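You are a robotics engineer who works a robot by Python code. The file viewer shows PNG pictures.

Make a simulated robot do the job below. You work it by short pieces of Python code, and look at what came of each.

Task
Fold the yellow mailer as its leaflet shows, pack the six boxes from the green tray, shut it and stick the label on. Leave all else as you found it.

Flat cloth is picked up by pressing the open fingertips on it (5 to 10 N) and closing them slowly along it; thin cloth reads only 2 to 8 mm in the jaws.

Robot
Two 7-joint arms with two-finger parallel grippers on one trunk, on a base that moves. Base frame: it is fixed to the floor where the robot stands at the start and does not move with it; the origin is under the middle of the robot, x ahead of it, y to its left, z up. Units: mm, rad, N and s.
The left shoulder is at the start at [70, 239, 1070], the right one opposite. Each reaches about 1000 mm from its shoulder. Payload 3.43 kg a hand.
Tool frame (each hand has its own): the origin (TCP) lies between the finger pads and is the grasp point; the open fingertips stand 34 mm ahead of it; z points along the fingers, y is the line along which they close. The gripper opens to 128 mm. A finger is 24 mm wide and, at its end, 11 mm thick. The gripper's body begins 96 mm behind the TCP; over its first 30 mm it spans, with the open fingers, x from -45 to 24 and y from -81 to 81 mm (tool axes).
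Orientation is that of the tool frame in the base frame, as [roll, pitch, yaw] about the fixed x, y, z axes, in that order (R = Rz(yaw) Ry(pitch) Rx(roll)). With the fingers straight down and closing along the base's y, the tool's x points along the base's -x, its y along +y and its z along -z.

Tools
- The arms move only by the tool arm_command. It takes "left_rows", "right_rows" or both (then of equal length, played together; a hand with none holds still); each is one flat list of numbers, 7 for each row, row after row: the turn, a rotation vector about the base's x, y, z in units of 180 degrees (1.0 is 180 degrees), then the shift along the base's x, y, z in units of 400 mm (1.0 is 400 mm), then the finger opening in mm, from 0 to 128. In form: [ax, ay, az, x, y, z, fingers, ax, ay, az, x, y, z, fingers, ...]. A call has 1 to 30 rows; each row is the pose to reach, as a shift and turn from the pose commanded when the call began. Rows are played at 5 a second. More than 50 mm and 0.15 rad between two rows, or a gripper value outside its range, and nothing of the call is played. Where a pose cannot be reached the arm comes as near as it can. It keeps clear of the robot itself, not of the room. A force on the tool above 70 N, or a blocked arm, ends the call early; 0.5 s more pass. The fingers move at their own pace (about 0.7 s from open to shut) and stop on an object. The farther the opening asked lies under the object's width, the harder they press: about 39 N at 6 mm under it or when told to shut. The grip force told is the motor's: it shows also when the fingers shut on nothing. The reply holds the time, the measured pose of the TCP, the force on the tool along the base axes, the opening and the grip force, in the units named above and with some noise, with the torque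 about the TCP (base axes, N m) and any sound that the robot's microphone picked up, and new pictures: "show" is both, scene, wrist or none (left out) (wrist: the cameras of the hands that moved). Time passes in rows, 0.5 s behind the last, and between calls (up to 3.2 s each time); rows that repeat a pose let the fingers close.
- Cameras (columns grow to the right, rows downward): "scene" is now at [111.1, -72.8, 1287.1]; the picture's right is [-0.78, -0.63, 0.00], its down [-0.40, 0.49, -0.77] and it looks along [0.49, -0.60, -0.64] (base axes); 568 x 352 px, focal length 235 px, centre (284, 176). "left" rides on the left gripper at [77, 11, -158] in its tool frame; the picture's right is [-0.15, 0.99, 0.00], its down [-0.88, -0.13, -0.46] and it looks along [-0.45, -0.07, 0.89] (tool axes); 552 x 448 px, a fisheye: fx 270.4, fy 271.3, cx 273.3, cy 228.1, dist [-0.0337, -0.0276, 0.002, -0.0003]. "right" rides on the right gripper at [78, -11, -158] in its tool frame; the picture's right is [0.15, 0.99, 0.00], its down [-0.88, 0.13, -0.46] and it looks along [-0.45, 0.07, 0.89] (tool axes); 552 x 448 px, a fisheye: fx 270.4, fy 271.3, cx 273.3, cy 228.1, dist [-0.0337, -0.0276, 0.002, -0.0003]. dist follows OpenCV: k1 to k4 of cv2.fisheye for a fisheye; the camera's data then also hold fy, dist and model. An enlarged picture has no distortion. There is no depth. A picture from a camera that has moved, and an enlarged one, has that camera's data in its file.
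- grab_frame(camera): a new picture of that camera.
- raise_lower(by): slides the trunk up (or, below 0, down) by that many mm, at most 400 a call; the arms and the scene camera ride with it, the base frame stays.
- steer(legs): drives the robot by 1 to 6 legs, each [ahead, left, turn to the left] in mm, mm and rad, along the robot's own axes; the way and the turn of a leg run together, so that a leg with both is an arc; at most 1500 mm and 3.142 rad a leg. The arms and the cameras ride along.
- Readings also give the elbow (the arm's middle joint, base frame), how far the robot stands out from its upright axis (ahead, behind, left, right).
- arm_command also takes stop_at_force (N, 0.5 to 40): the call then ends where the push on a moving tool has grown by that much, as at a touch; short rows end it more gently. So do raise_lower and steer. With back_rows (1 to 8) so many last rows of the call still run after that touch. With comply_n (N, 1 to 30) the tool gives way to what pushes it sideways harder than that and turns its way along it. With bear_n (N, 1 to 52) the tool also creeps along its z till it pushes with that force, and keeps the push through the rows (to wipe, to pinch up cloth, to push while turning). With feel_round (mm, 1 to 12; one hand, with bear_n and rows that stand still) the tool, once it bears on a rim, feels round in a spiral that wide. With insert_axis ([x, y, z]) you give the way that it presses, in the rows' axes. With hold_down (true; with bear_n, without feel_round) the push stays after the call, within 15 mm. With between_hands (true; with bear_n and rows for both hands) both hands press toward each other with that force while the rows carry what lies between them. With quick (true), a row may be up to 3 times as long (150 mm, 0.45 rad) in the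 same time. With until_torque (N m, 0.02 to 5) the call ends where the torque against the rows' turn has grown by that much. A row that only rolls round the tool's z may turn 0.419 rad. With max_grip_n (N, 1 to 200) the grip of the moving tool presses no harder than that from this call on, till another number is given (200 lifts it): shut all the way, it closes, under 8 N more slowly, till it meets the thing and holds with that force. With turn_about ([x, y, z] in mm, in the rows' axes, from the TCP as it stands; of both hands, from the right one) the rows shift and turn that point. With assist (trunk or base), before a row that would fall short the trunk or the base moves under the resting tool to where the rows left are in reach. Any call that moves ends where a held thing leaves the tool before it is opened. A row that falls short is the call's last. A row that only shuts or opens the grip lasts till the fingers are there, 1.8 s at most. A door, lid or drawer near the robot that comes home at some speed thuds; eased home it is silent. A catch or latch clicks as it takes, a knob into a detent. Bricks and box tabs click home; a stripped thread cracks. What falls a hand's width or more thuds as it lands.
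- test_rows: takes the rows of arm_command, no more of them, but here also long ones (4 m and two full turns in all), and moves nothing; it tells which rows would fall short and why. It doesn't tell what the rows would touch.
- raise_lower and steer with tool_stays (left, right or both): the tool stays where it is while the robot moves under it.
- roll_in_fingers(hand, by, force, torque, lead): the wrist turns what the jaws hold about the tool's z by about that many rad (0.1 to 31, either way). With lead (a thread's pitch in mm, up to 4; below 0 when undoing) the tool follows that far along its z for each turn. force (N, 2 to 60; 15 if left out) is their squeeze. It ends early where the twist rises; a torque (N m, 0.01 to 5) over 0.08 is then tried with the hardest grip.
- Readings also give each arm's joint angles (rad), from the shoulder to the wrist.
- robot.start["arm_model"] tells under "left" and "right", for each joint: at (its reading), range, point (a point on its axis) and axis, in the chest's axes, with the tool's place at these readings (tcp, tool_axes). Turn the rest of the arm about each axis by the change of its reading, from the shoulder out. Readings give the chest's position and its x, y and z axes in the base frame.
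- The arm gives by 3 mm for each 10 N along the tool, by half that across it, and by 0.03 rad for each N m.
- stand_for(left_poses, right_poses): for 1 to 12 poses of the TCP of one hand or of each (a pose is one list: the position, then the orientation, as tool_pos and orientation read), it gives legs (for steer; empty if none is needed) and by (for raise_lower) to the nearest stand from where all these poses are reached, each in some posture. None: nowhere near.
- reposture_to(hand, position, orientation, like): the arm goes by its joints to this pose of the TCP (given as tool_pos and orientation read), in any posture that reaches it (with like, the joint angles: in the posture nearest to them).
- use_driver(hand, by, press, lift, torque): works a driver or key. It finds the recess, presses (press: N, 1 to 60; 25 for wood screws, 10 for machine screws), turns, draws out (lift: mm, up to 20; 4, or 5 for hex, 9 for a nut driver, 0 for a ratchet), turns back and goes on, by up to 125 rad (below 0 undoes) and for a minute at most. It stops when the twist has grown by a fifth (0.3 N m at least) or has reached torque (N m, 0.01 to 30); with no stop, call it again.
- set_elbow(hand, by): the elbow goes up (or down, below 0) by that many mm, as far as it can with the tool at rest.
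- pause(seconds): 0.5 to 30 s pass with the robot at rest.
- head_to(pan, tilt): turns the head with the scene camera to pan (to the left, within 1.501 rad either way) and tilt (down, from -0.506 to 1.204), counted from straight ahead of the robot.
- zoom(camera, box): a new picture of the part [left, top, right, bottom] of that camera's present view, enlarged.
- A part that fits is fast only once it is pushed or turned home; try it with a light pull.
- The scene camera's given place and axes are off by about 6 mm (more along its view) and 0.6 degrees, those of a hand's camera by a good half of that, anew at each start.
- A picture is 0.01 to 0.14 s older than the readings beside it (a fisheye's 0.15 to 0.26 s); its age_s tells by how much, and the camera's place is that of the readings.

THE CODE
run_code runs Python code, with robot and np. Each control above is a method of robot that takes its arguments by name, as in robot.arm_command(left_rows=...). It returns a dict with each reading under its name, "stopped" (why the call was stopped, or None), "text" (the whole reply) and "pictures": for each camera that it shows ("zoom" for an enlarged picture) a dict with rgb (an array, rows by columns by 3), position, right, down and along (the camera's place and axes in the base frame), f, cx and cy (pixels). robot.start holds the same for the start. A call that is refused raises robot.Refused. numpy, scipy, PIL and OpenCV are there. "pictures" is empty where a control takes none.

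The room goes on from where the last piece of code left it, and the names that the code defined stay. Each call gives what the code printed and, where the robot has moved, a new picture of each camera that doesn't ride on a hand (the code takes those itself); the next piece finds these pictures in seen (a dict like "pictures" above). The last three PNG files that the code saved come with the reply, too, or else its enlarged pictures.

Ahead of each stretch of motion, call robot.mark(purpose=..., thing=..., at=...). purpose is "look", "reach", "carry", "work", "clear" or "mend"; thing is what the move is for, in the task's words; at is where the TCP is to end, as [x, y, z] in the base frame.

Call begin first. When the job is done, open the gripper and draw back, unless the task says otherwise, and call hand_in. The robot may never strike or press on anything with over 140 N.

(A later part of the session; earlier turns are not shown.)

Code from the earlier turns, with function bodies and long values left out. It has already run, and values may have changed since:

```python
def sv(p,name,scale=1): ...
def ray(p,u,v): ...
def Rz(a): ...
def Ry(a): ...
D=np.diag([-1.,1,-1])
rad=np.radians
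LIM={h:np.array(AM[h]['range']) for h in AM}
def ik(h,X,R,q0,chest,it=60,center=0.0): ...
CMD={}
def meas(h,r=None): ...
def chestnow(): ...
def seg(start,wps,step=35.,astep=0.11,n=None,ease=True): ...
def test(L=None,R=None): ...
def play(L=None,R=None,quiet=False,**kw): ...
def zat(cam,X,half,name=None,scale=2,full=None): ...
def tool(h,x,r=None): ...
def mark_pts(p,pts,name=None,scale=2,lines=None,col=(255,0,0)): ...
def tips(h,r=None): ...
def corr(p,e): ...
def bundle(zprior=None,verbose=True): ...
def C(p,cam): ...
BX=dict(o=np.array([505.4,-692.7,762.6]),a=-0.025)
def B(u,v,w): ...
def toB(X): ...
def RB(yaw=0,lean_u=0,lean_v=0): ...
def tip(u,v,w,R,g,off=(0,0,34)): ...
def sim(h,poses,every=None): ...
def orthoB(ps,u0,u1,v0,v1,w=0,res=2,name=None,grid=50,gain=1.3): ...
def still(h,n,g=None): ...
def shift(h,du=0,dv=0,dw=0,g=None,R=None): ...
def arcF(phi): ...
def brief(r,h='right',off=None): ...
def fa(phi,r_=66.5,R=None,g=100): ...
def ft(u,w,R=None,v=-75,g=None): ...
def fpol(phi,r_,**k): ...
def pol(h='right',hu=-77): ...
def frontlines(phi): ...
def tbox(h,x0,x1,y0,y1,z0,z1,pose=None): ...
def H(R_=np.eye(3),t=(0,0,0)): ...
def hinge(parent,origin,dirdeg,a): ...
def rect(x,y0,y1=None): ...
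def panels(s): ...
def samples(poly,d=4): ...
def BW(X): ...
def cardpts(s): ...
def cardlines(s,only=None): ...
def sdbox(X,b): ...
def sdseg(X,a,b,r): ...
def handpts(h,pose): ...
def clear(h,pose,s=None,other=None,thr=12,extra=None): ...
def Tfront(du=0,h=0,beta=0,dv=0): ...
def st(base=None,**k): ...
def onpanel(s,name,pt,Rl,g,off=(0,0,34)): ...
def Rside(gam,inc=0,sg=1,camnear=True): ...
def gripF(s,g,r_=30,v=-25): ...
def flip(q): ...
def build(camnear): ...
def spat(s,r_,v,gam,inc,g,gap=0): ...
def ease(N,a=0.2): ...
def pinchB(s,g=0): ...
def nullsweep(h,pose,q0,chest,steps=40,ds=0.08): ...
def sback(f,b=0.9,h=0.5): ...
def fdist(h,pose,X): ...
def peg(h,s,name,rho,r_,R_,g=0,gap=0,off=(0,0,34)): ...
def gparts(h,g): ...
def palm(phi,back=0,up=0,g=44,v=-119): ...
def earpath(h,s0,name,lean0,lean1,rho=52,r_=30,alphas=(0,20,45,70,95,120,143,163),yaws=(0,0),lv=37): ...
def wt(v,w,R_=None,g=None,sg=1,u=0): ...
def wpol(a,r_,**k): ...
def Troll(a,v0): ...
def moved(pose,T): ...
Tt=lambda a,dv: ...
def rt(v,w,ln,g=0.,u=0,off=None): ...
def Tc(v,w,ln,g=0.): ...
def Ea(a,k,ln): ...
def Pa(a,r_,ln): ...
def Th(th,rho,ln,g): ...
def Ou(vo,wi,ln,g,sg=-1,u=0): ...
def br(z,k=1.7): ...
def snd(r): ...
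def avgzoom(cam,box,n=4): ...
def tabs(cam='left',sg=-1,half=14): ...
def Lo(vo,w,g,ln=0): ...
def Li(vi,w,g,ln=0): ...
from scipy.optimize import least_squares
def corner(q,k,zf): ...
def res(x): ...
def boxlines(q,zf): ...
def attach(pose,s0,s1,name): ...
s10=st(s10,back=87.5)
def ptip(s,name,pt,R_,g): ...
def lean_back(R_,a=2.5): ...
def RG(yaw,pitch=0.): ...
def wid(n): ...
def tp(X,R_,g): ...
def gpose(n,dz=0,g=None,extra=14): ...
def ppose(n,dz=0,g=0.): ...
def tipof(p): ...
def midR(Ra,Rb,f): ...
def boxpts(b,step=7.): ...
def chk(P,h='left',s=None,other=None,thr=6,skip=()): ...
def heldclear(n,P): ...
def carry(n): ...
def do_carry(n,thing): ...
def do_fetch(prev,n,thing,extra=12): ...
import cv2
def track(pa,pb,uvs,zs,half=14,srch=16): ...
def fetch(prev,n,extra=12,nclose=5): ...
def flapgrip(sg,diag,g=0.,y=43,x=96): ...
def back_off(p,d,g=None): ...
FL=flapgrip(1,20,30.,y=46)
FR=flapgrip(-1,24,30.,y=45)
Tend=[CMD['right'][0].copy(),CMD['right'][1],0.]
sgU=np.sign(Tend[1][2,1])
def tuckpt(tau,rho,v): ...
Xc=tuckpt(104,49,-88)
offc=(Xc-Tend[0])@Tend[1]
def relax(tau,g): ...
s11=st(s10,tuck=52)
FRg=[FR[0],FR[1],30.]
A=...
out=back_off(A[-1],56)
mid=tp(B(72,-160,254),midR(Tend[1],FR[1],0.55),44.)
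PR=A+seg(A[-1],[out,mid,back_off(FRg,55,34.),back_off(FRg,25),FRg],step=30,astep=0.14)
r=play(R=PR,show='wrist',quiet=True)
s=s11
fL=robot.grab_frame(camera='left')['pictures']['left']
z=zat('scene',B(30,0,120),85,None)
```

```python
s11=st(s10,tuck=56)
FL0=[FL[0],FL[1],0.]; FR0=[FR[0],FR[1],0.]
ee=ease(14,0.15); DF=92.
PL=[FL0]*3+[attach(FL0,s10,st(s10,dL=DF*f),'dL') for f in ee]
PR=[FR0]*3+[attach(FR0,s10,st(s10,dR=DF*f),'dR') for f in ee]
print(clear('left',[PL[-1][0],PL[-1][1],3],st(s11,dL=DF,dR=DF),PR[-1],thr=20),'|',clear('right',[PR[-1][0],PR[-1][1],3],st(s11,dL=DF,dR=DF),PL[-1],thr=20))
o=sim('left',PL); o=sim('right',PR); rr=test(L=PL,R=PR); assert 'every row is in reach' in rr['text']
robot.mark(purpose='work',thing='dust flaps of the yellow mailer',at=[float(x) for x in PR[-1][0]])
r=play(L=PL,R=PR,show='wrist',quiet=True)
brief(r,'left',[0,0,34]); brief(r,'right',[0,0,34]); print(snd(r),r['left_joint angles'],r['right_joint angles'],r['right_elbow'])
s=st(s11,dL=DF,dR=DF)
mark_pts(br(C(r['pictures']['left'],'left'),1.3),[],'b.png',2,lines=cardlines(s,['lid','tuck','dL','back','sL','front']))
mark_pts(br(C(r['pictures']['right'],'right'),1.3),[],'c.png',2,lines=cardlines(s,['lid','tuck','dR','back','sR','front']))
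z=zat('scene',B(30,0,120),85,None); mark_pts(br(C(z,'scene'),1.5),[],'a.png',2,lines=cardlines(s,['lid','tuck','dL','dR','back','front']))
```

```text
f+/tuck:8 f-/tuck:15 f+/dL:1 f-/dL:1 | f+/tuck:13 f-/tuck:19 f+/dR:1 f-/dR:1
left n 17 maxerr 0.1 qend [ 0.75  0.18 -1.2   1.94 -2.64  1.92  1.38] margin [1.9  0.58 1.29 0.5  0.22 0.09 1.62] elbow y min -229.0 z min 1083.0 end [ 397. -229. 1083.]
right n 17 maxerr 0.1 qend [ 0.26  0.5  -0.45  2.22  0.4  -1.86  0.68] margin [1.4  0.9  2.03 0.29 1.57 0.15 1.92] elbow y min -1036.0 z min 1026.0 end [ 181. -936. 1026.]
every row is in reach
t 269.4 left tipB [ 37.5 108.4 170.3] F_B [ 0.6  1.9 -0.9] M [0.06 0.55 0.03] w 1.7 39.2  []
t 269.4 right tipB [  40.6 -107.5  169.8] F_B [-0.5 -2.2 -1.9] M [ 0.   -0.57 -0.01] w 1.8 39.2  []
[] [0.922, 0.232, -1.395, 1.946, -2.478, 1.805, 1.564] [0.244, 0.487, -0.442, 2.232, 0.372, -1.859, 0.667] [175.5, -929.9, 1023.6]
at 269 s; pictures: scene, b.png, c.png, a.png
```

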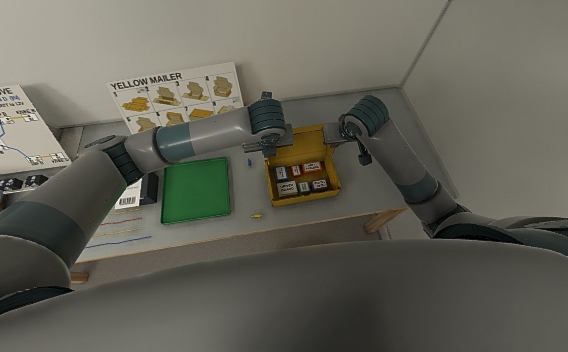

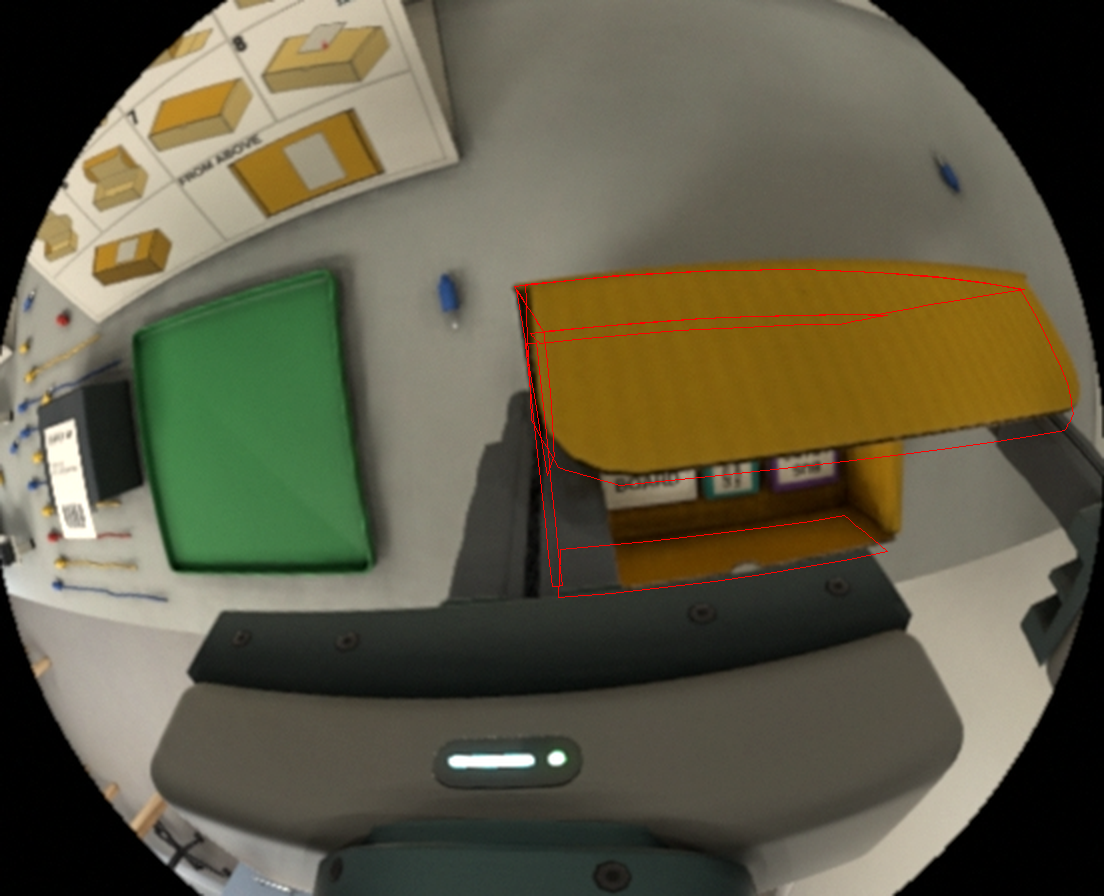

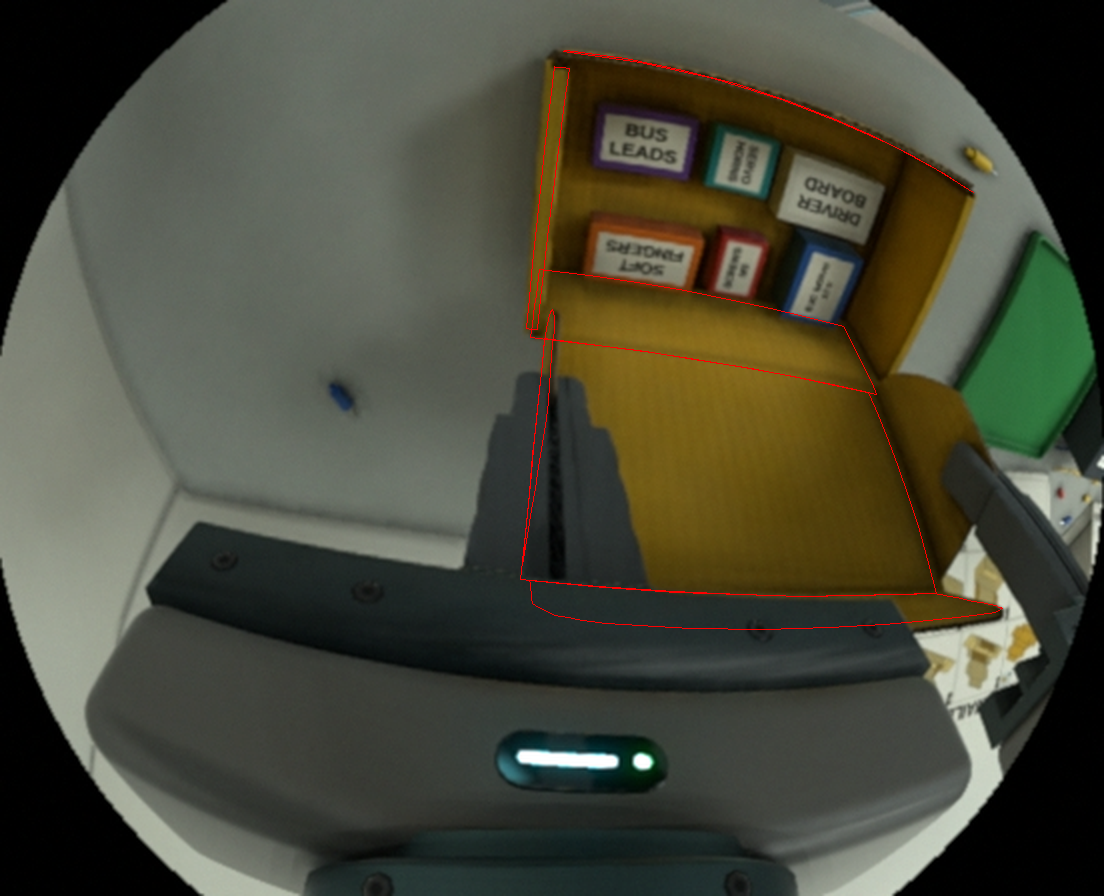

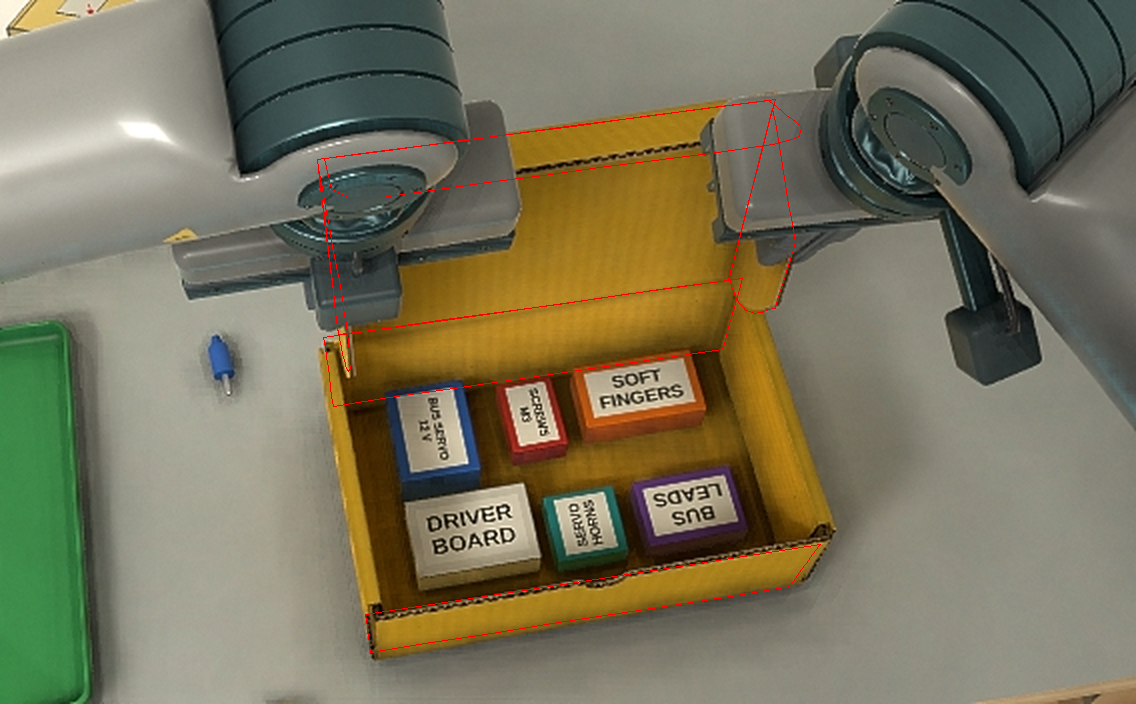

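```python
LF1=avgzoom('left',[105,45,200,115],3); sv(br(LF1,1.3),'c.png',2)
sF=st(s11,dL=DF,dR=DF)
La=[CMD['left'][0].copy(),CMD['left'][1],0.]; Ra=[CMD['right'][0].copy(),CMD['right'][1],0.]
def swing(p,tot,name):
    bk=min(2.5,tot*0.35); q=attach(p,sF,st(sF,back=87.5+bk,lid=tot-bk),name); q[0]=q[0]+[0,0,-1.3*min(1,tot/6)]; return q
ee=ease(10,0.2); TOT=37.
PL=[swing(La,TOT*f,'dL') for f in ee]; PR=[swing(Ra,TOT*f,'dR') for f in ee]
o=sim('left',PL); o=sim('right',PR); rr=test(L=PL,R=PR)
s=st(sF,back=90,lid=TOT-2.5); print(clear('left',[PL[-1][0],PL[-1][1],3],s,PR[-1],thr=25),'|',clear('right',[PR[-1][0],PR[-1][1],3],s,PL[-1],thr=25))
```

```text
left n 10 maxerr 8.4 qend [ 1.21 -0.13 -2.42  2.01 -2.83  1.9   2.59] margin [1.75 0.27 0.15 0.43 0.03 0.11 0.41] elbow y min -357.0 z min 1113.0 end [ 476. -357. 1218.]
right n 10 maxerr 0.3 qend [-0.36  0.52 -0.45  2.25 -0.44 -0.9   0.89] margin [0.79 0.89 2.09 0.16 2.42 0.17 2.11] elbow y min -950.0 z min 1017.0 end [ -52. -929. 1025.]
every row is in reach
f+/tuck:9 f-/tuck:15 f+/dL:1 f-/dL:2 | f+/tuck:14 f-/tuck:20 f+/dR:1 f-/dR:2
at 269 s; pictures: scene, c.png
```

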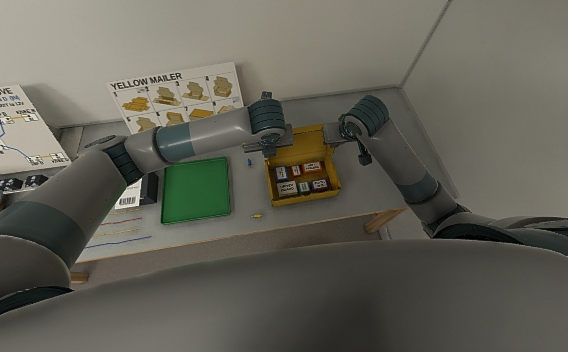

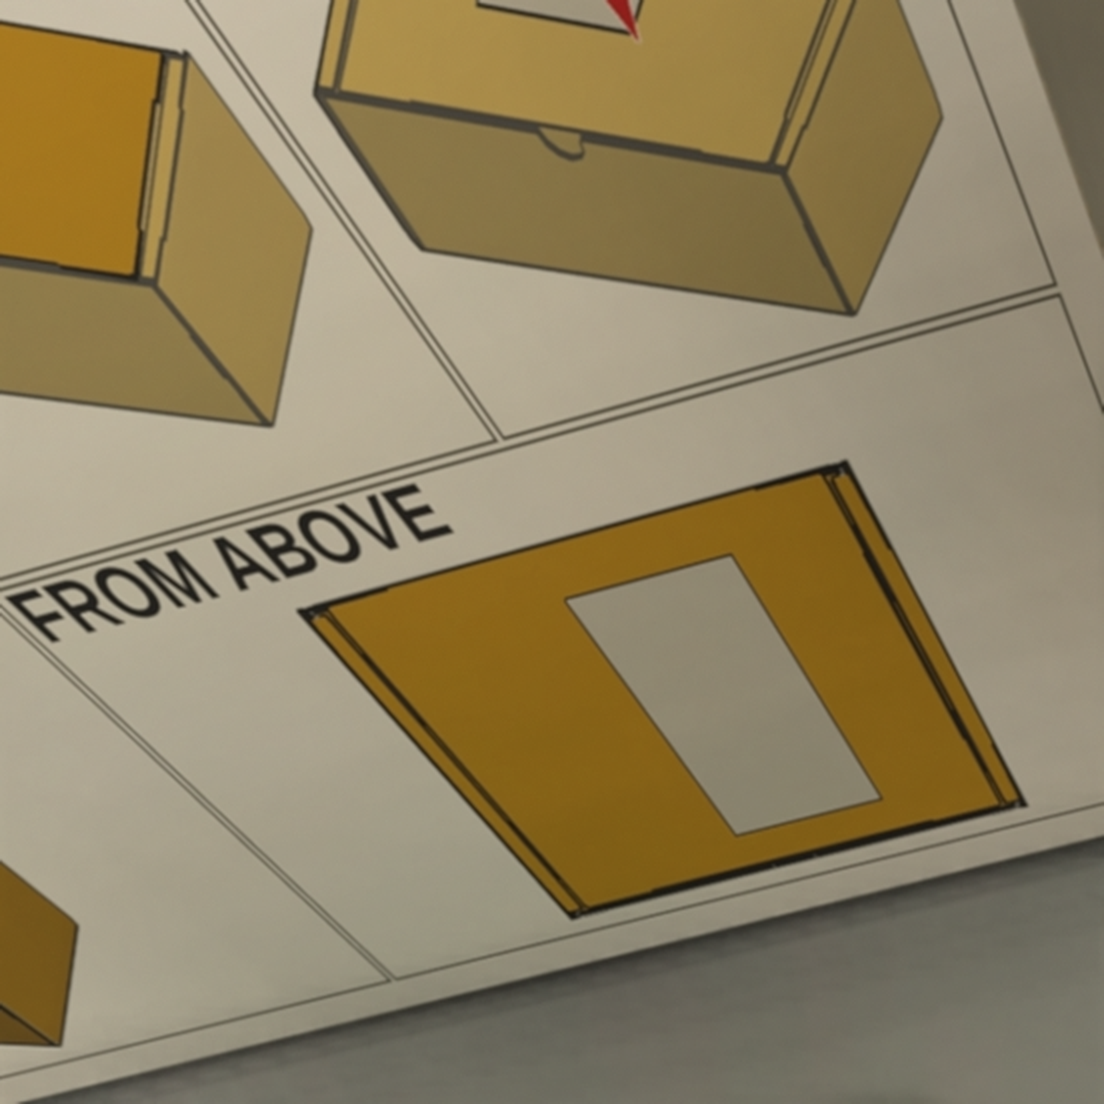

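```python
ee=ease(12,0.2); TOT=36.
PL=[swing(La,TOT*f,'dL') for f in ee]; PR=[swing(Ra,TOT*f,'dR') for f in ee]
robot.mark(purpose='work',thing='lid of the yellow mailer',at=[float(x) for x in PR[-1][0]])
r=play(L=PL,R=PR,show='wrist',quiet=True)
brief(r,'left',[0,0,34]); brief(r,'right',[0,0,34]); print(snd(r),r['left_joint angles'],r['right_joint angles'],r['right_elbow'],r['left_elbow'])
print((meas('left')[0]-PL[-1][0]).round(1),(meas('right')[0]-PR[-1][0]).round(1))
s=st(sF,back=90,lid=TOT-2.5)
mark_pts(br(C(r['pictures']['left'],'left'),1.3),[],'b.png',2,lines=cardlines(s,['lid','tuck','dL','back','sL','front']))
mark_pts(br(C(r['pictures']['right'],'right'),1.3),[],'c.png',2,lines=cardlines(s,['lid','tuck','dR','dL','back','sR','front']))
z=zat('scene',B(0,0,90),75,None); mark_pts(br(C(z,'scene'),1.5),[],'a.png',2,lines=cardlines(s,['lid','tuck','dL','dR','back','front']))
```

```text
t 272.2 left tipB [-16.4 106.7 128.5] F_B [-0.7  3.2  7.9] M [ 0.06 -0.24  0.17] w 1.8 38.6  []
t 272.2 right tipB [ -13.6 -107.7  127.5] F_B [-0.1 -5.1  1.2] M [ 0.33 -0.35 -0.05] w 1.8 39.3  []
[] [1.196, -0.089, -2.363, 2.03, -2.857, 1.915, 2.522] [-0.353, 0.52, -0.461, 2.262, -0.457, -0.923, 0.911] [-49.7, -931.2, 1020.8] [475.2, -341.7, 1209.5]
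[-2.2 -1.4  2.1] [-0.5  0.4 -0. ]
at 272 s; pictures: scene, b.png, c.png, a.png
```

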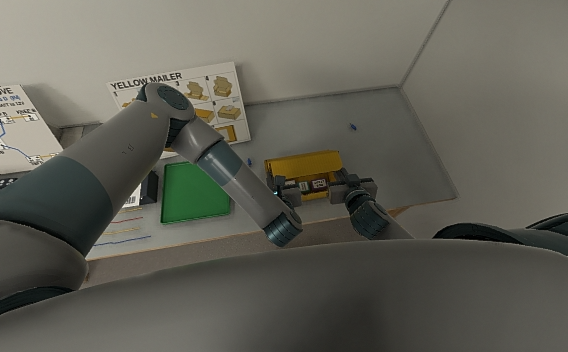

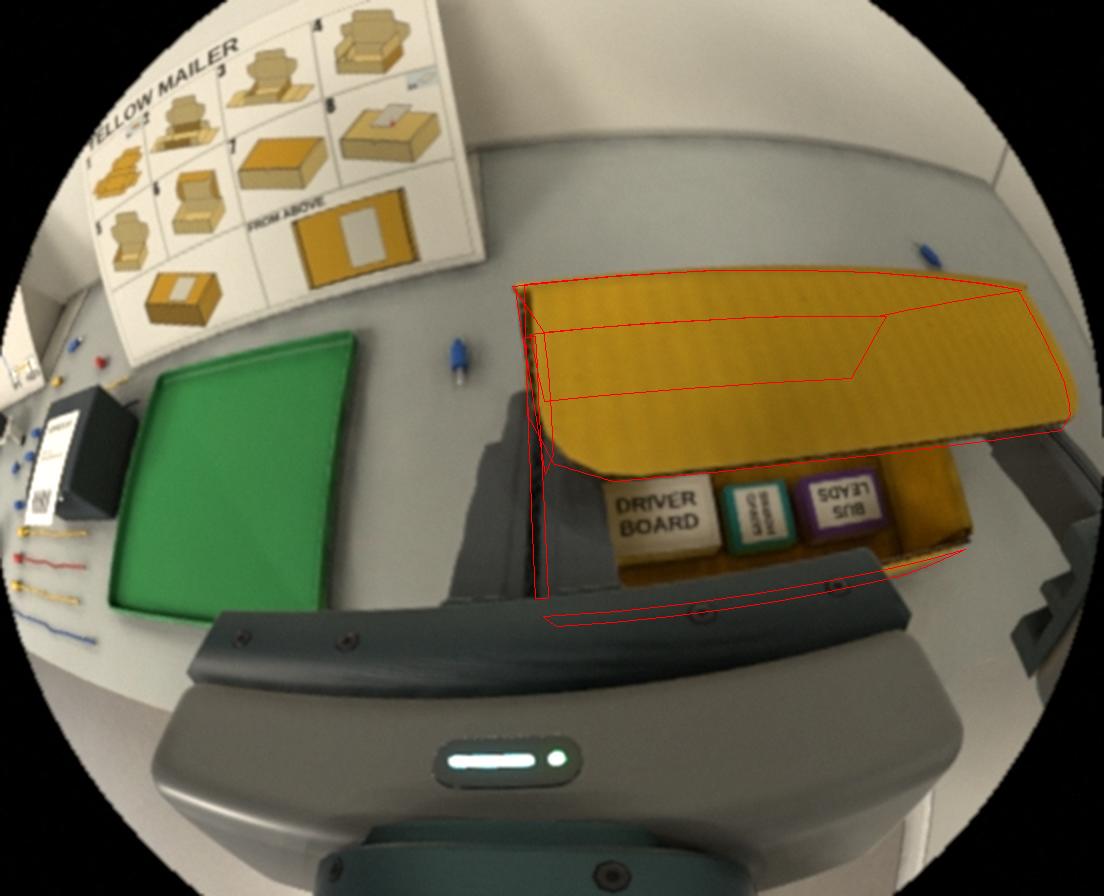

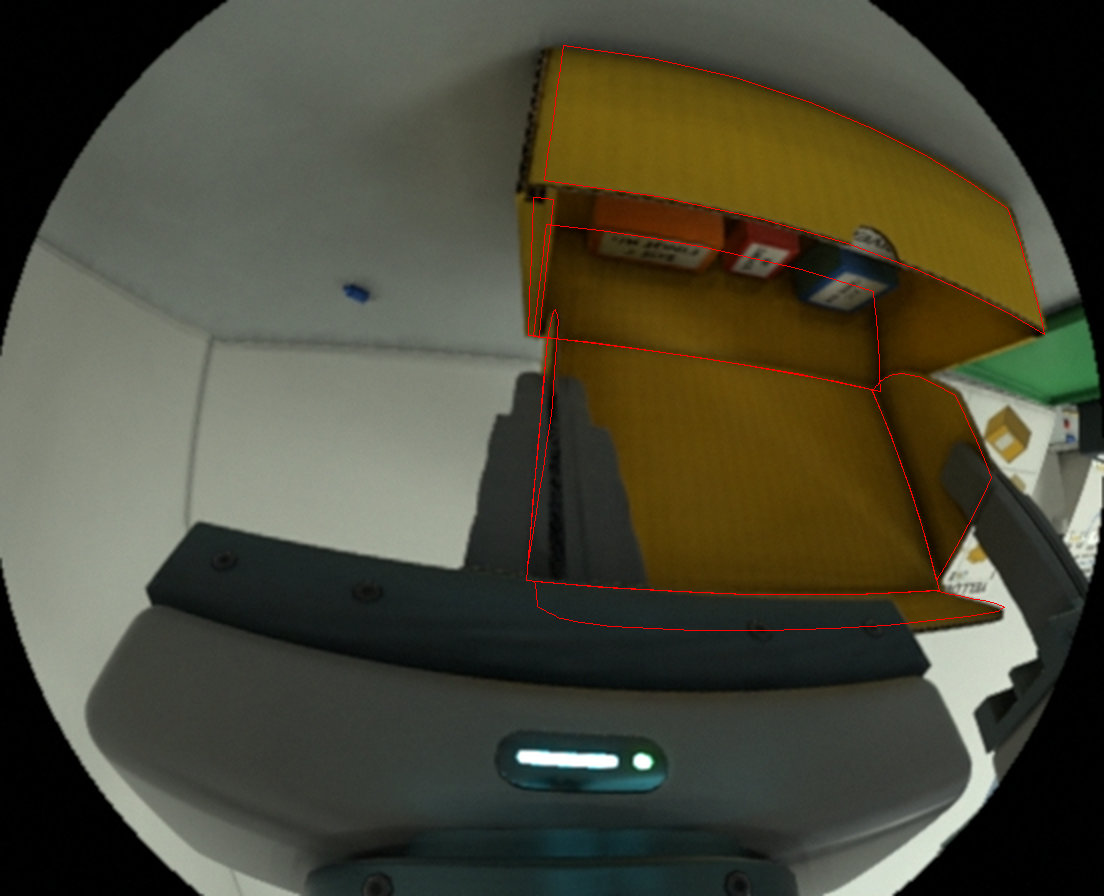

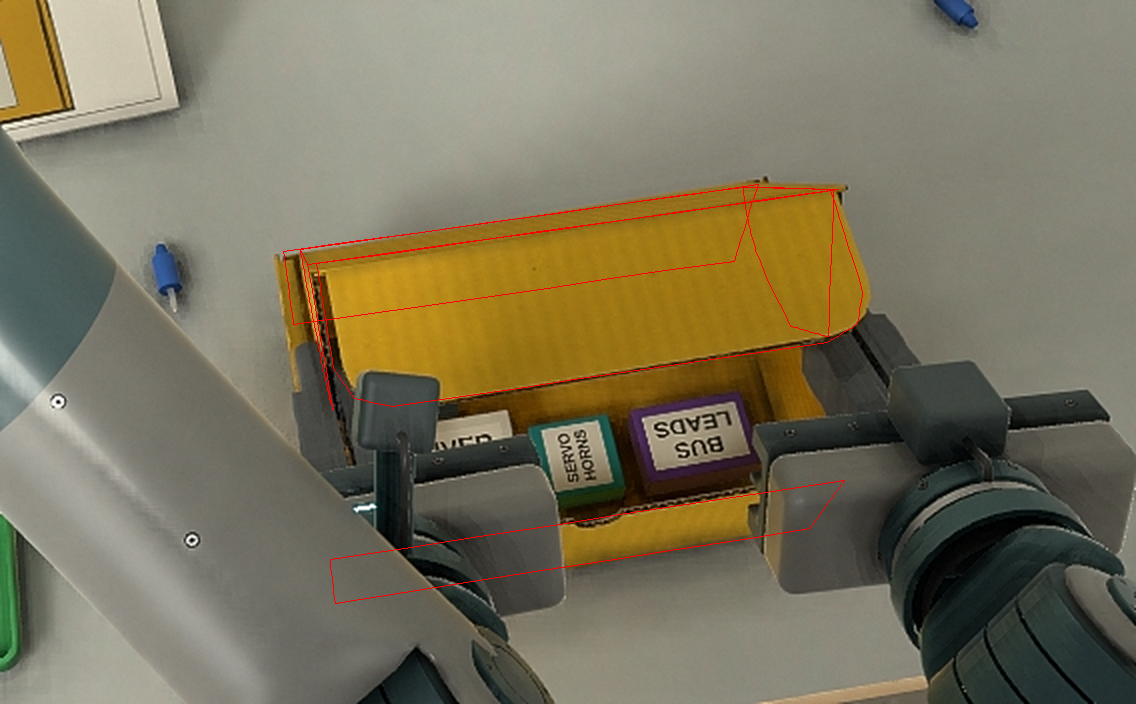

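```python
z=zat('right',B(40,112,78),26,None); sv(br(z,2),'a.png',1)
z=zat('right',B(40,-112,78),26,None); sv(br(z,2),'b.png',1)
LF2=avgzoom('left',[130,80,225,155],3); sv(br(LF2,1.2),'c.png',2)
Lb=[CMD['left'][0].copy(),CMD['left'][1],12.]
for d in (20,30,40): print(d,test(L=[back_off(Lb,d*k/3) for k in (1,2,3)])['text'])
print(toB(tipof(back_off(Lb,40))))
```

```text
every row is in reach
20 every row is in reach
every row is in reach
30 every row is in reach
every row is in reach
40 every row is in reach
[-46.47 107.42 150.18]
at 272 s; pictures: scene, a.png, b.png, c.png
```

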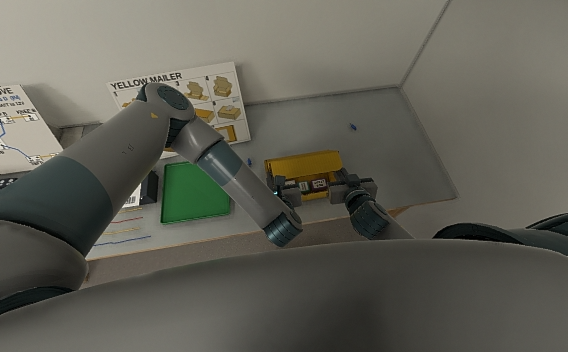

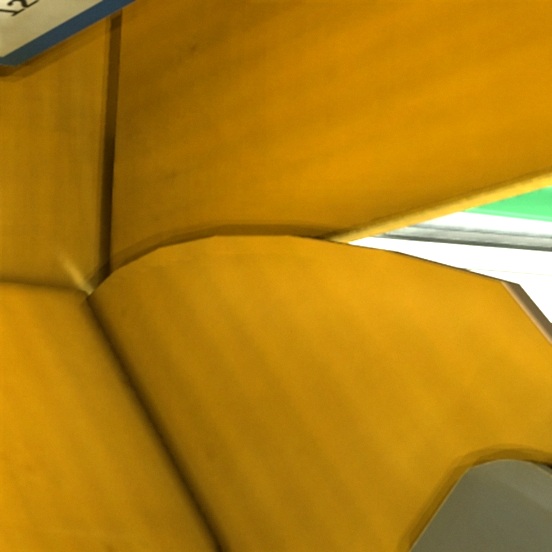

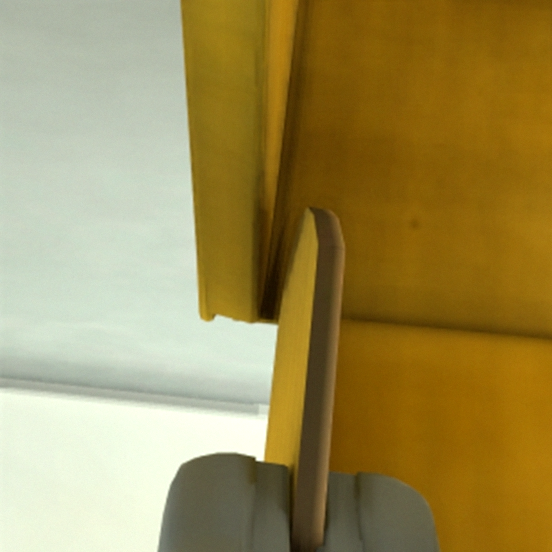

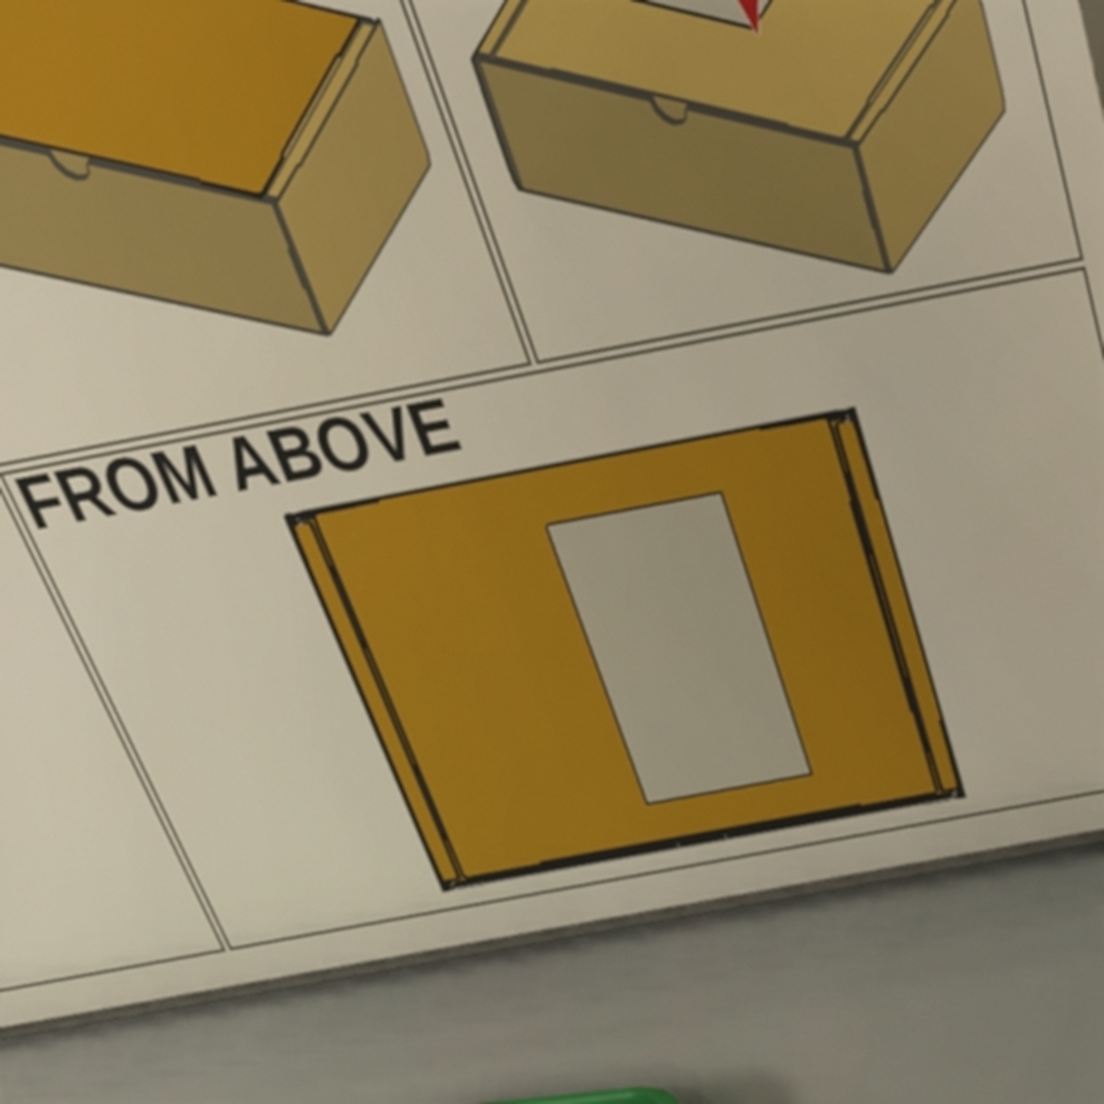

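```python
def labelplace(bx,lb):
    Hm=cv2.getPerspectiveTransform(np.float32(bx),np.float32([[79,122.1],[79,-122.1],[-79,-122.1],[-79,122.1]]))
    q=cv2.perspectiveTransform(np.float32([lb]),Hm)[0]; print(q.round(1).tolist(),'centre',q.mean(0).round(1))
labelplace([(286,515),(854,408),(965,797),(443,891)],[(547,526),(722,491),(811,773),(648,804)])
labelplace([(298,610),(848,460),(1027,805),(571,919)],[(565,600),(731,554),(882,798),(737,835)])
labelplace([(584,421),(871,262),(974,446),(704,615)],[(728,374),(815,326),(894,464),(812,516)])
def RH(phi,pitch=0.,roll=90):
    """hand level, pointing along heading phi (deg, base), pitched down by pitch, jaws vertical"""
    return Rz(rad(phi))@Ry(-rad(90-pitch))@Rz(rad(roll))@D
print(RH(0).round(2))
rng=np.random.default_rng(0)
def sols(h,pose,n=40):
    out=[]
    for _ in range(n):
        q0=rng.uniform(LIM[h][:,0]+0.2,LIM[h][:,1]-0.2); q,e,P_=ik(h,pose[0],pose[1],q0,chestnow(),it=80)
        if e<1: out.append((float(np.minimum(q-LIM[h][:,0],LIM[h][:,1]-q).min()),q,P_[3]))
    return sorted(out,key=lambda x:-x[0])
for phi in (-2,-20,-35):
    for nm,X,pit in (('disp',[497,-63,837],0),('box',B(-38,-25,90),9)):
        S_=sols('left',tp(X,RH(phi,pit),0),24); print(phi,nm,len(S_))
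        for m,q,E in S_[:3]: print('     ',round(m,2),q.round(2),E.round())
```

```text
[[57.29999923706055, 17.899999618530273], [58.20000076293945, -58.400001525878906], [-57.400001525878906, -57.900001525878906], [-58.0, 17.600000381469727]] centre [  0.  -20.2]
[[57.400001525878906, 18.5], [57.900001525878906, -57.29999923706055], [-57.900001525878906, -58.0], [-58.099998474121094, 17.700000762939453]] centre [ -0.2 -19.8]
[[59.0, 16.799999237060547], [58.29999923706055, -58.599998474121094], [-58.5, -58.400001525878906], [-59.400001525878906, 16.799999237060547]] centre [ -0.2 -20.8]
[[-0. -0.  1.]
 [-1.  0.  0.]
 [-0. -1. -0.]]
-2 disp 11
      0.91 [-0.19  0.94 -0.92  1.52 -1.7  -1.09 -2.09] [  79.   73. 1114.]
      0.8 [-0.05  0.99 -1.15  1.52  1.55  1.21  1.04] [ 112.   81. 1125.]
      0.48 [-0.48  0.57 -0.15  1.52 -2.38 -0.61 -1.77] [ -34.  -24. 1050.]
-2 box 3
      0.3 [ 0.21 -0.1  -1.57  1.33  1.94  1.54  0.14] [ 177. -338.  974.]
      0.29 [ 0.06 -0.12 -1.35  1.33  1.74  1.35  0.09] [ 119. -341.  967.]
      0.16 [-0.22 -0.24 -0.92  1.33  1.32  0.97  0.1 ] [  14. -383.  983.]
-20 disp 15
      0.87 [-0.28  0.93 -0.65  1.36  0.84  0.91  1.56] [  59.   74. 1117.]
      0.77 [ 0.2   1.07 -1.5   1.36  1.32  1.24  1.36] [ 160.   98. 1158.]
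      0.74 [ 0.24  1.07 -1.57  1.36  1.35  1.26  1.35] [ 167.   98. 1159.]
-20 box 10
      0.5 [ 0.26  0.1  -1.61  1.53  1.96  1.26  0.1 ] [ 202. -256.  972.]
      0.49 [ 0.12  0.09 -1.41  1.53  1.83  1.1   0.04] [ 149. -256.  962.]
      0.26 [-0.31 -0.14 -0.77  1.53  1.29  0.49  0.05] [ -19. -334.  979.]
-35 disp 11
      0.85 [ 0.06  1.04 -1.16  1.16  0.8   1.16  1.74] [ 139.   94. 1146.]
      0.8 [-0.3   0.77 -0.22  1.16 -0.03  0.99  2.21] [  45.   37. 1079.]
      0.72 [ 0.31  1.07 -1.6   1.16  1.04  1.28  1.64] [ 182.   96. 1162.]
-35 box 10
      0.43 [ 0.69  0.12 -2.14  1.63  2.22  1.4   0.36] [ 350. -248. 1045.]
      0.3 [ 0.77  0.06 -2.27  1.63 -0.83 -1.5  -2.7 ] [ 375. -273. 1065.]
      0.27 [-0.36 -0.13 -0.57  1.63  0.39  0.02  0.88] [ -36. -325.  982.]
at 272 s; pictures: none, as the robot has not moved
```

```python
RP=RB(180,0,8)       # left hand for pressing the lid
def lidpress(lam,r_=72,v=10,dn=0.):
    M=panels(st(sF,back=90,lid=90-lam))['lid'][0]; X=BW((M@np.array([r_,v,-1.1+dn,1]))[:3])
    e=min(1,lam/15.)
    return [X-RP@np.array([-10.5*e,-5,34.]),RP,0.]
print(RP.round(2)); 
Lb=[CMD['left'][0].copy(),CMD['left'][1],12.]
A=[Lb,Lb]
b1=back_off(Lb,42); 
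w2=tp(tipof(b1)+Rz(BX['a'])@np.array([-2,36,14.]),midR(Lb[1],RP,0.12),12.)
w3=tp(B(-25,125,212),midR(Lb[1],RP,0.5),0.)
E=lidpress(39,dn=-0.5); w4=tp(tipof(E)+Rz(BX['a'])@np.array([-12,22,68.]),midR(Lb[1],RP,0.92),0.)
PL=A+seg(Lb,[back_off(Lb,22),b1,w2,w3,w4,[E[0]+[0,0,15],RP,0.],E],step=26,astep=0.11)
for i,p in enumerate(PL): p[2]=12. if i<8 else 0.
N=len(PL); n0=8; nR=7
tot=np.r_[np.full(n0,36.),36+(53.5-36)*ease(nR,0.3),np.full(N-n0-nR,53.5)]
PR=[swing(Ra,t_,'dR') for t_ in tot]
for i in range(N): print(i,toB(tipof(PL[i])).round(),round(92.5-tot[i]),clear('left',PL[i],st(sF,back=90,lid=tot[i]-2.5,dL=88),PR[i],thr=10))
print(clear('right',[PR[-1][0],PR[-1][1],14],st(sF,back=90,lid=51),PL[-1],thr=25))
o=sim('left',PL); o=sim('right',PR); rr=test(L=PL,R=PR)
```

```text
[[ 1.   -0.04 -0.01]
 [-0.04 -0.99 -0.14]
 [ 0.    0.14 -0.99]]
0 [-14. 108. 126.] 56 f+/tuck:8 f+/dL:8 f-/dL:2
1 [-14. 108. 126.] 56 f+/tuck:8 f+/dL:8 f-/dL:2
2 [-19. 108. 130.] 56 f+/tuck:8 f+/dL:9 f-/dL:2
3 [-33. 108. 140.] 56 f+/tuck:8 f+/dL:9 f-/dL:2
4 [-48. 109. 153.] 56 f+/tuck:7
5 [-50. 136. 161.] 56 
6 [-49. 143. 172.] 56 
7 [-43. 139. 189.] 56 
8 [-34. 133. 205.] 56 
9 [-25. 125. 212.] 53 
10 [-16. 112. 210.] 50 
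11 [ -5.  90. 206.] 46 
12 [  6.  65. 201.] 42 
13 [ 15.  41. 195.] 40 
14 [ 21.  25. 187.] 39 
15 [ 28.  14. 169.] 39 
16 [ 32.   6. 144.] 39 
17 [ 33.   5. 126.] 39 f+/lid:6 f-/lid:5
18 [ 33.   5. 120.] 39 f+/lid:2 f-/lid:1
f+/eFR:23 f-/eFR:15 f+/tuck:14 f-/tuck:23 f+/dR:7 f-/dR:7 f+/oR:23 f-/oR:12 f+/sR:18 f-/sR:12 f+/iR:18 f-/iR:12
left n 19 maxerr 4.2 qend [ 1.37  0.02 -1.98  1.53 -1.78  1.02  1.61] margin [1.44 0.26 0.18 0.2  0.03 0.03 0.39] elbow y min -362.0 z min 1218.0 end [ 507. -303. 1290.]
right n 19 maxerr 0.2 qend [-0.54  0.24 -0.22  2.   -1.08 -0.3   1.25] margin [0.61 0.64 2.1  0.25 1.79 1.06 1.75] elbow y min -937.0 z min 1012.0 end [-129. -820. 1012.]
every row is in reach
at 272 s; pictures: scene
```

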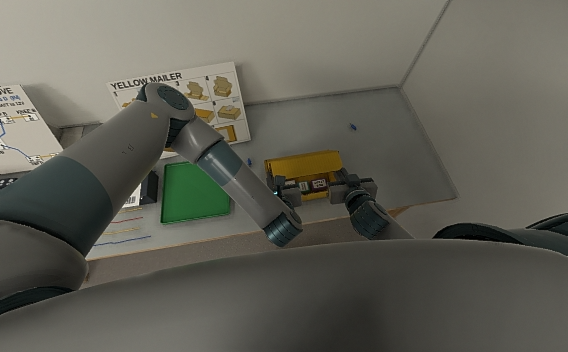

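```python
robot.mark(purpose='work',thing='lid of the yellow mailer',at=[float(x) for x in PL[-1][0]])
r=play(L=PL,R=PR,show='wrist',quiet=True)
brief(r,'left',[0,0,34]); brief(r,'right',[0,0,34]); print(snd(r),r['left_joint angles'],r['right_joint angles'],r['right_elbow'],r['left_elbow'])
s=st(sF,back=90,lid=51,dL=88)
mark_pts(br(C(r['pictures']['left'],'left'),1.3),[],'b.png',2,lines=cardlines(s,['lid','tuck','back','sL','sR']))
mark_pts(br(C(r['pictures']['right'],'right'),1.3),[],'c.png',2,lines=cardlines(s,['lid','tuck','dR','dL','back','sR','front']))
z=zat('scene',B(0,0,90),75,None); mark_pts(br(C(z,'scene'),1.5),[],'a.png',2,lines=cardlines(s,['lid','tuck','sL','sR','back','front']))
```

```text
t 276.6 left tipB [ 32.6   4.3 122.5] F_B [-0.   1.   4.5] M [ 0.04  0.04 -0.02] w 0.2 30.5  []
t 276.6 right tipB [ -25.7 -107.4   97.2] F_B [ 0.4 -0.5  1.2] M [-0.03 -0.14 -0.02] w 1.8 39.4  []
[] [1.337, 0.04, -1.922, 1.548, -1.82, 1.073, 1.613] [-0.548, 0.213, -0.199, 1.995, -1.114, -0.279, 1.265] [-130.1, -812.7, 1010.3] [505.6, -296.5, 1275.1]
at 277 s; pictures: scene, b.png, c.png, a.png
```

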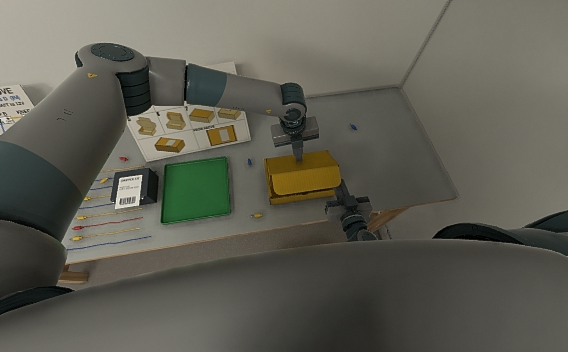

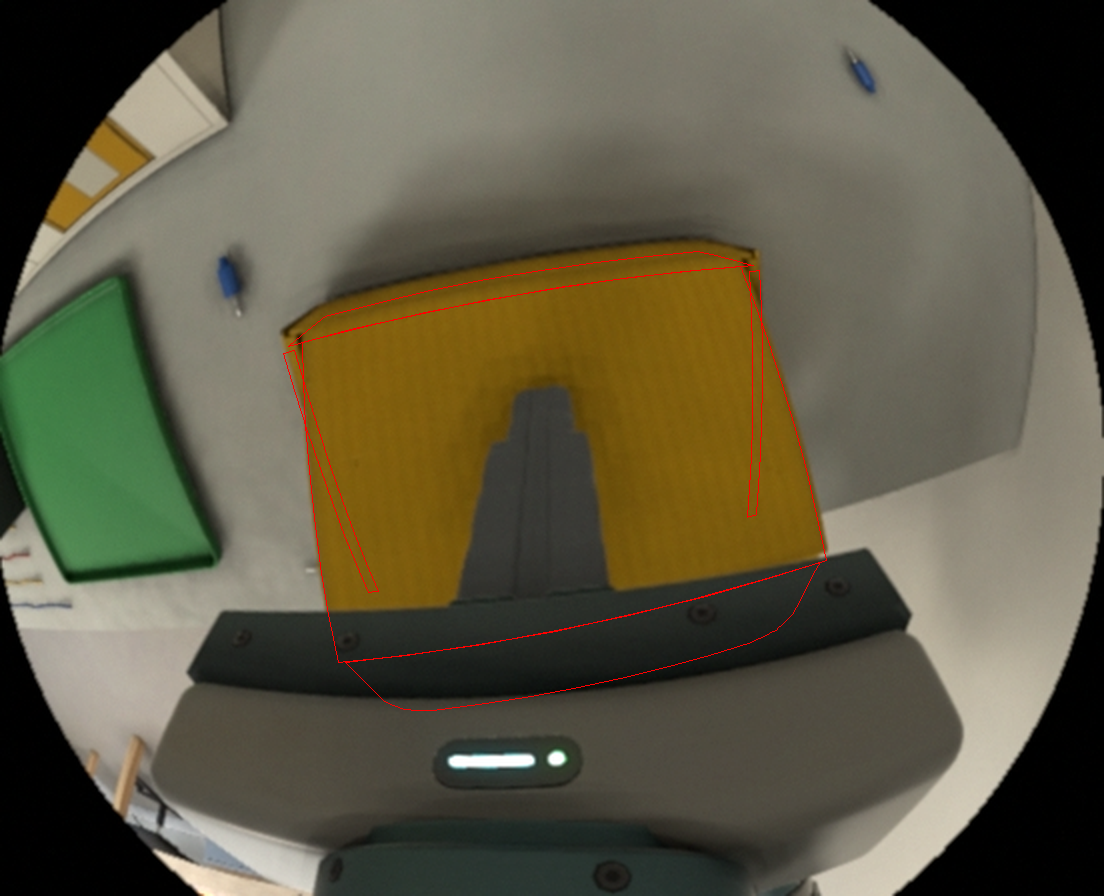

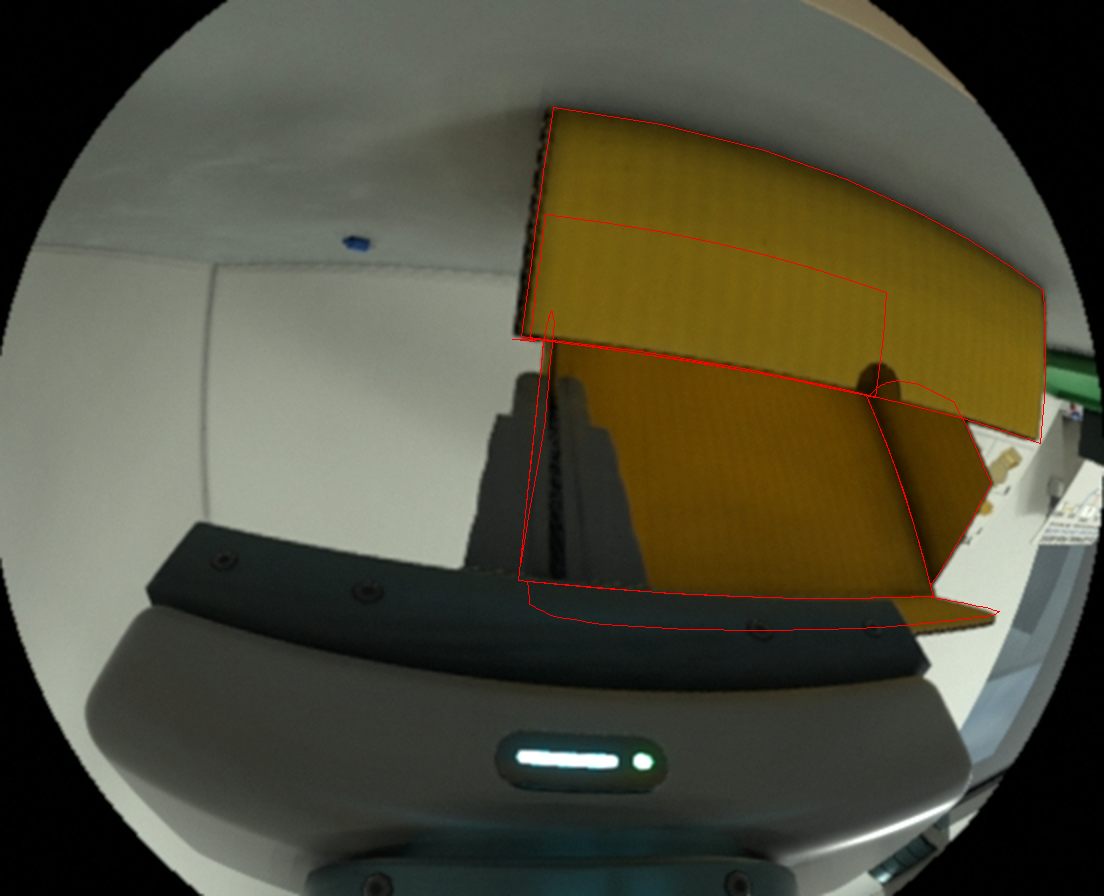

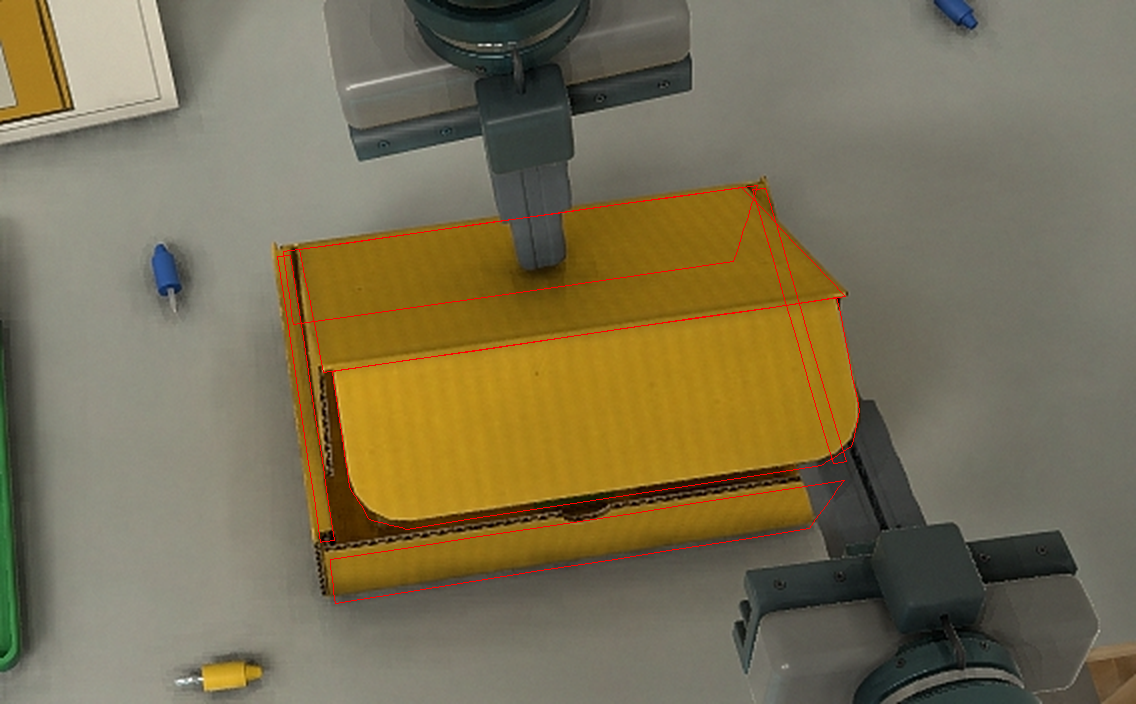

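```python
def fitBX(obs,apply=True):
    def res(x):
        out=[]
        for p,X,u,v in obs:
            W_=np.r_[x[:2],762.3]+Rz(x[2])@np.array(X,float); d=ray(p,u/2,v/2); out+=list(np.cross(W_-np.array(p['position']),d))
        return out
    so=least_squares(res,np.r_[BX['o'][:2],BX['a']]); print('shift',toB(np.r_[so.x[:2],762.3]).round(1),'yaw',round(np.degrees(so.x[2]-BX['a']),2),'res',np.linalg.norm(so.fun.reshape(-1,3),axis=1).round(1))
    if apply: BX['o']=np.r_[so.x[:2],762.3]; BX['a']=so.x[2]
pS=C(z,'scene'); pL=C(r['pictures']['left'],'left'); pR=C(r['pictures']['right'],'right')
BXold=dict(BX)
fitBX([(pS,(-78.5,121.3,74),314,543),(pS,(78.5,121.3,74),275,245),(pS,(78.5,-121.3,74),766,178),(pS,(-78.5,121,-1),324,596),
       (pL,(78.5,121.3,74),283,333),(pL,(78.5,-121.3,74),757,251),(pR,(-78.5,-121.3,-1),547,110),(pR,(-78.5,-121.3,74),514,335),(pR,(-78.5,121,-1),1043,290)])
s=st(sF,back=92,lid=49,dL=88,tuck=55)
mark_pts(br(pS,1.5),[],'a.png',2,lines=cardlines(s,['lid','tuck','sL','sR','back','front']))
mark_pts(br(pR,1.3),[],'c.png',2,lines=cardlines(s,['lid','tuck','dL','back','front']))
print(toB(tool('left',[0,0,34])),toB(tool('right',[0,0,34])))
```

```text
shift [4.1 0.4 0. ] yaw -0.42 res [1.4 2.3 2.  0.9 3.1 3.5 1.1 1.8 1.7]
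[ 28.42   4.11 122.54] [ -28.97 -107.99   97.23]
at 277 s; pictures: a.png, c.png
```

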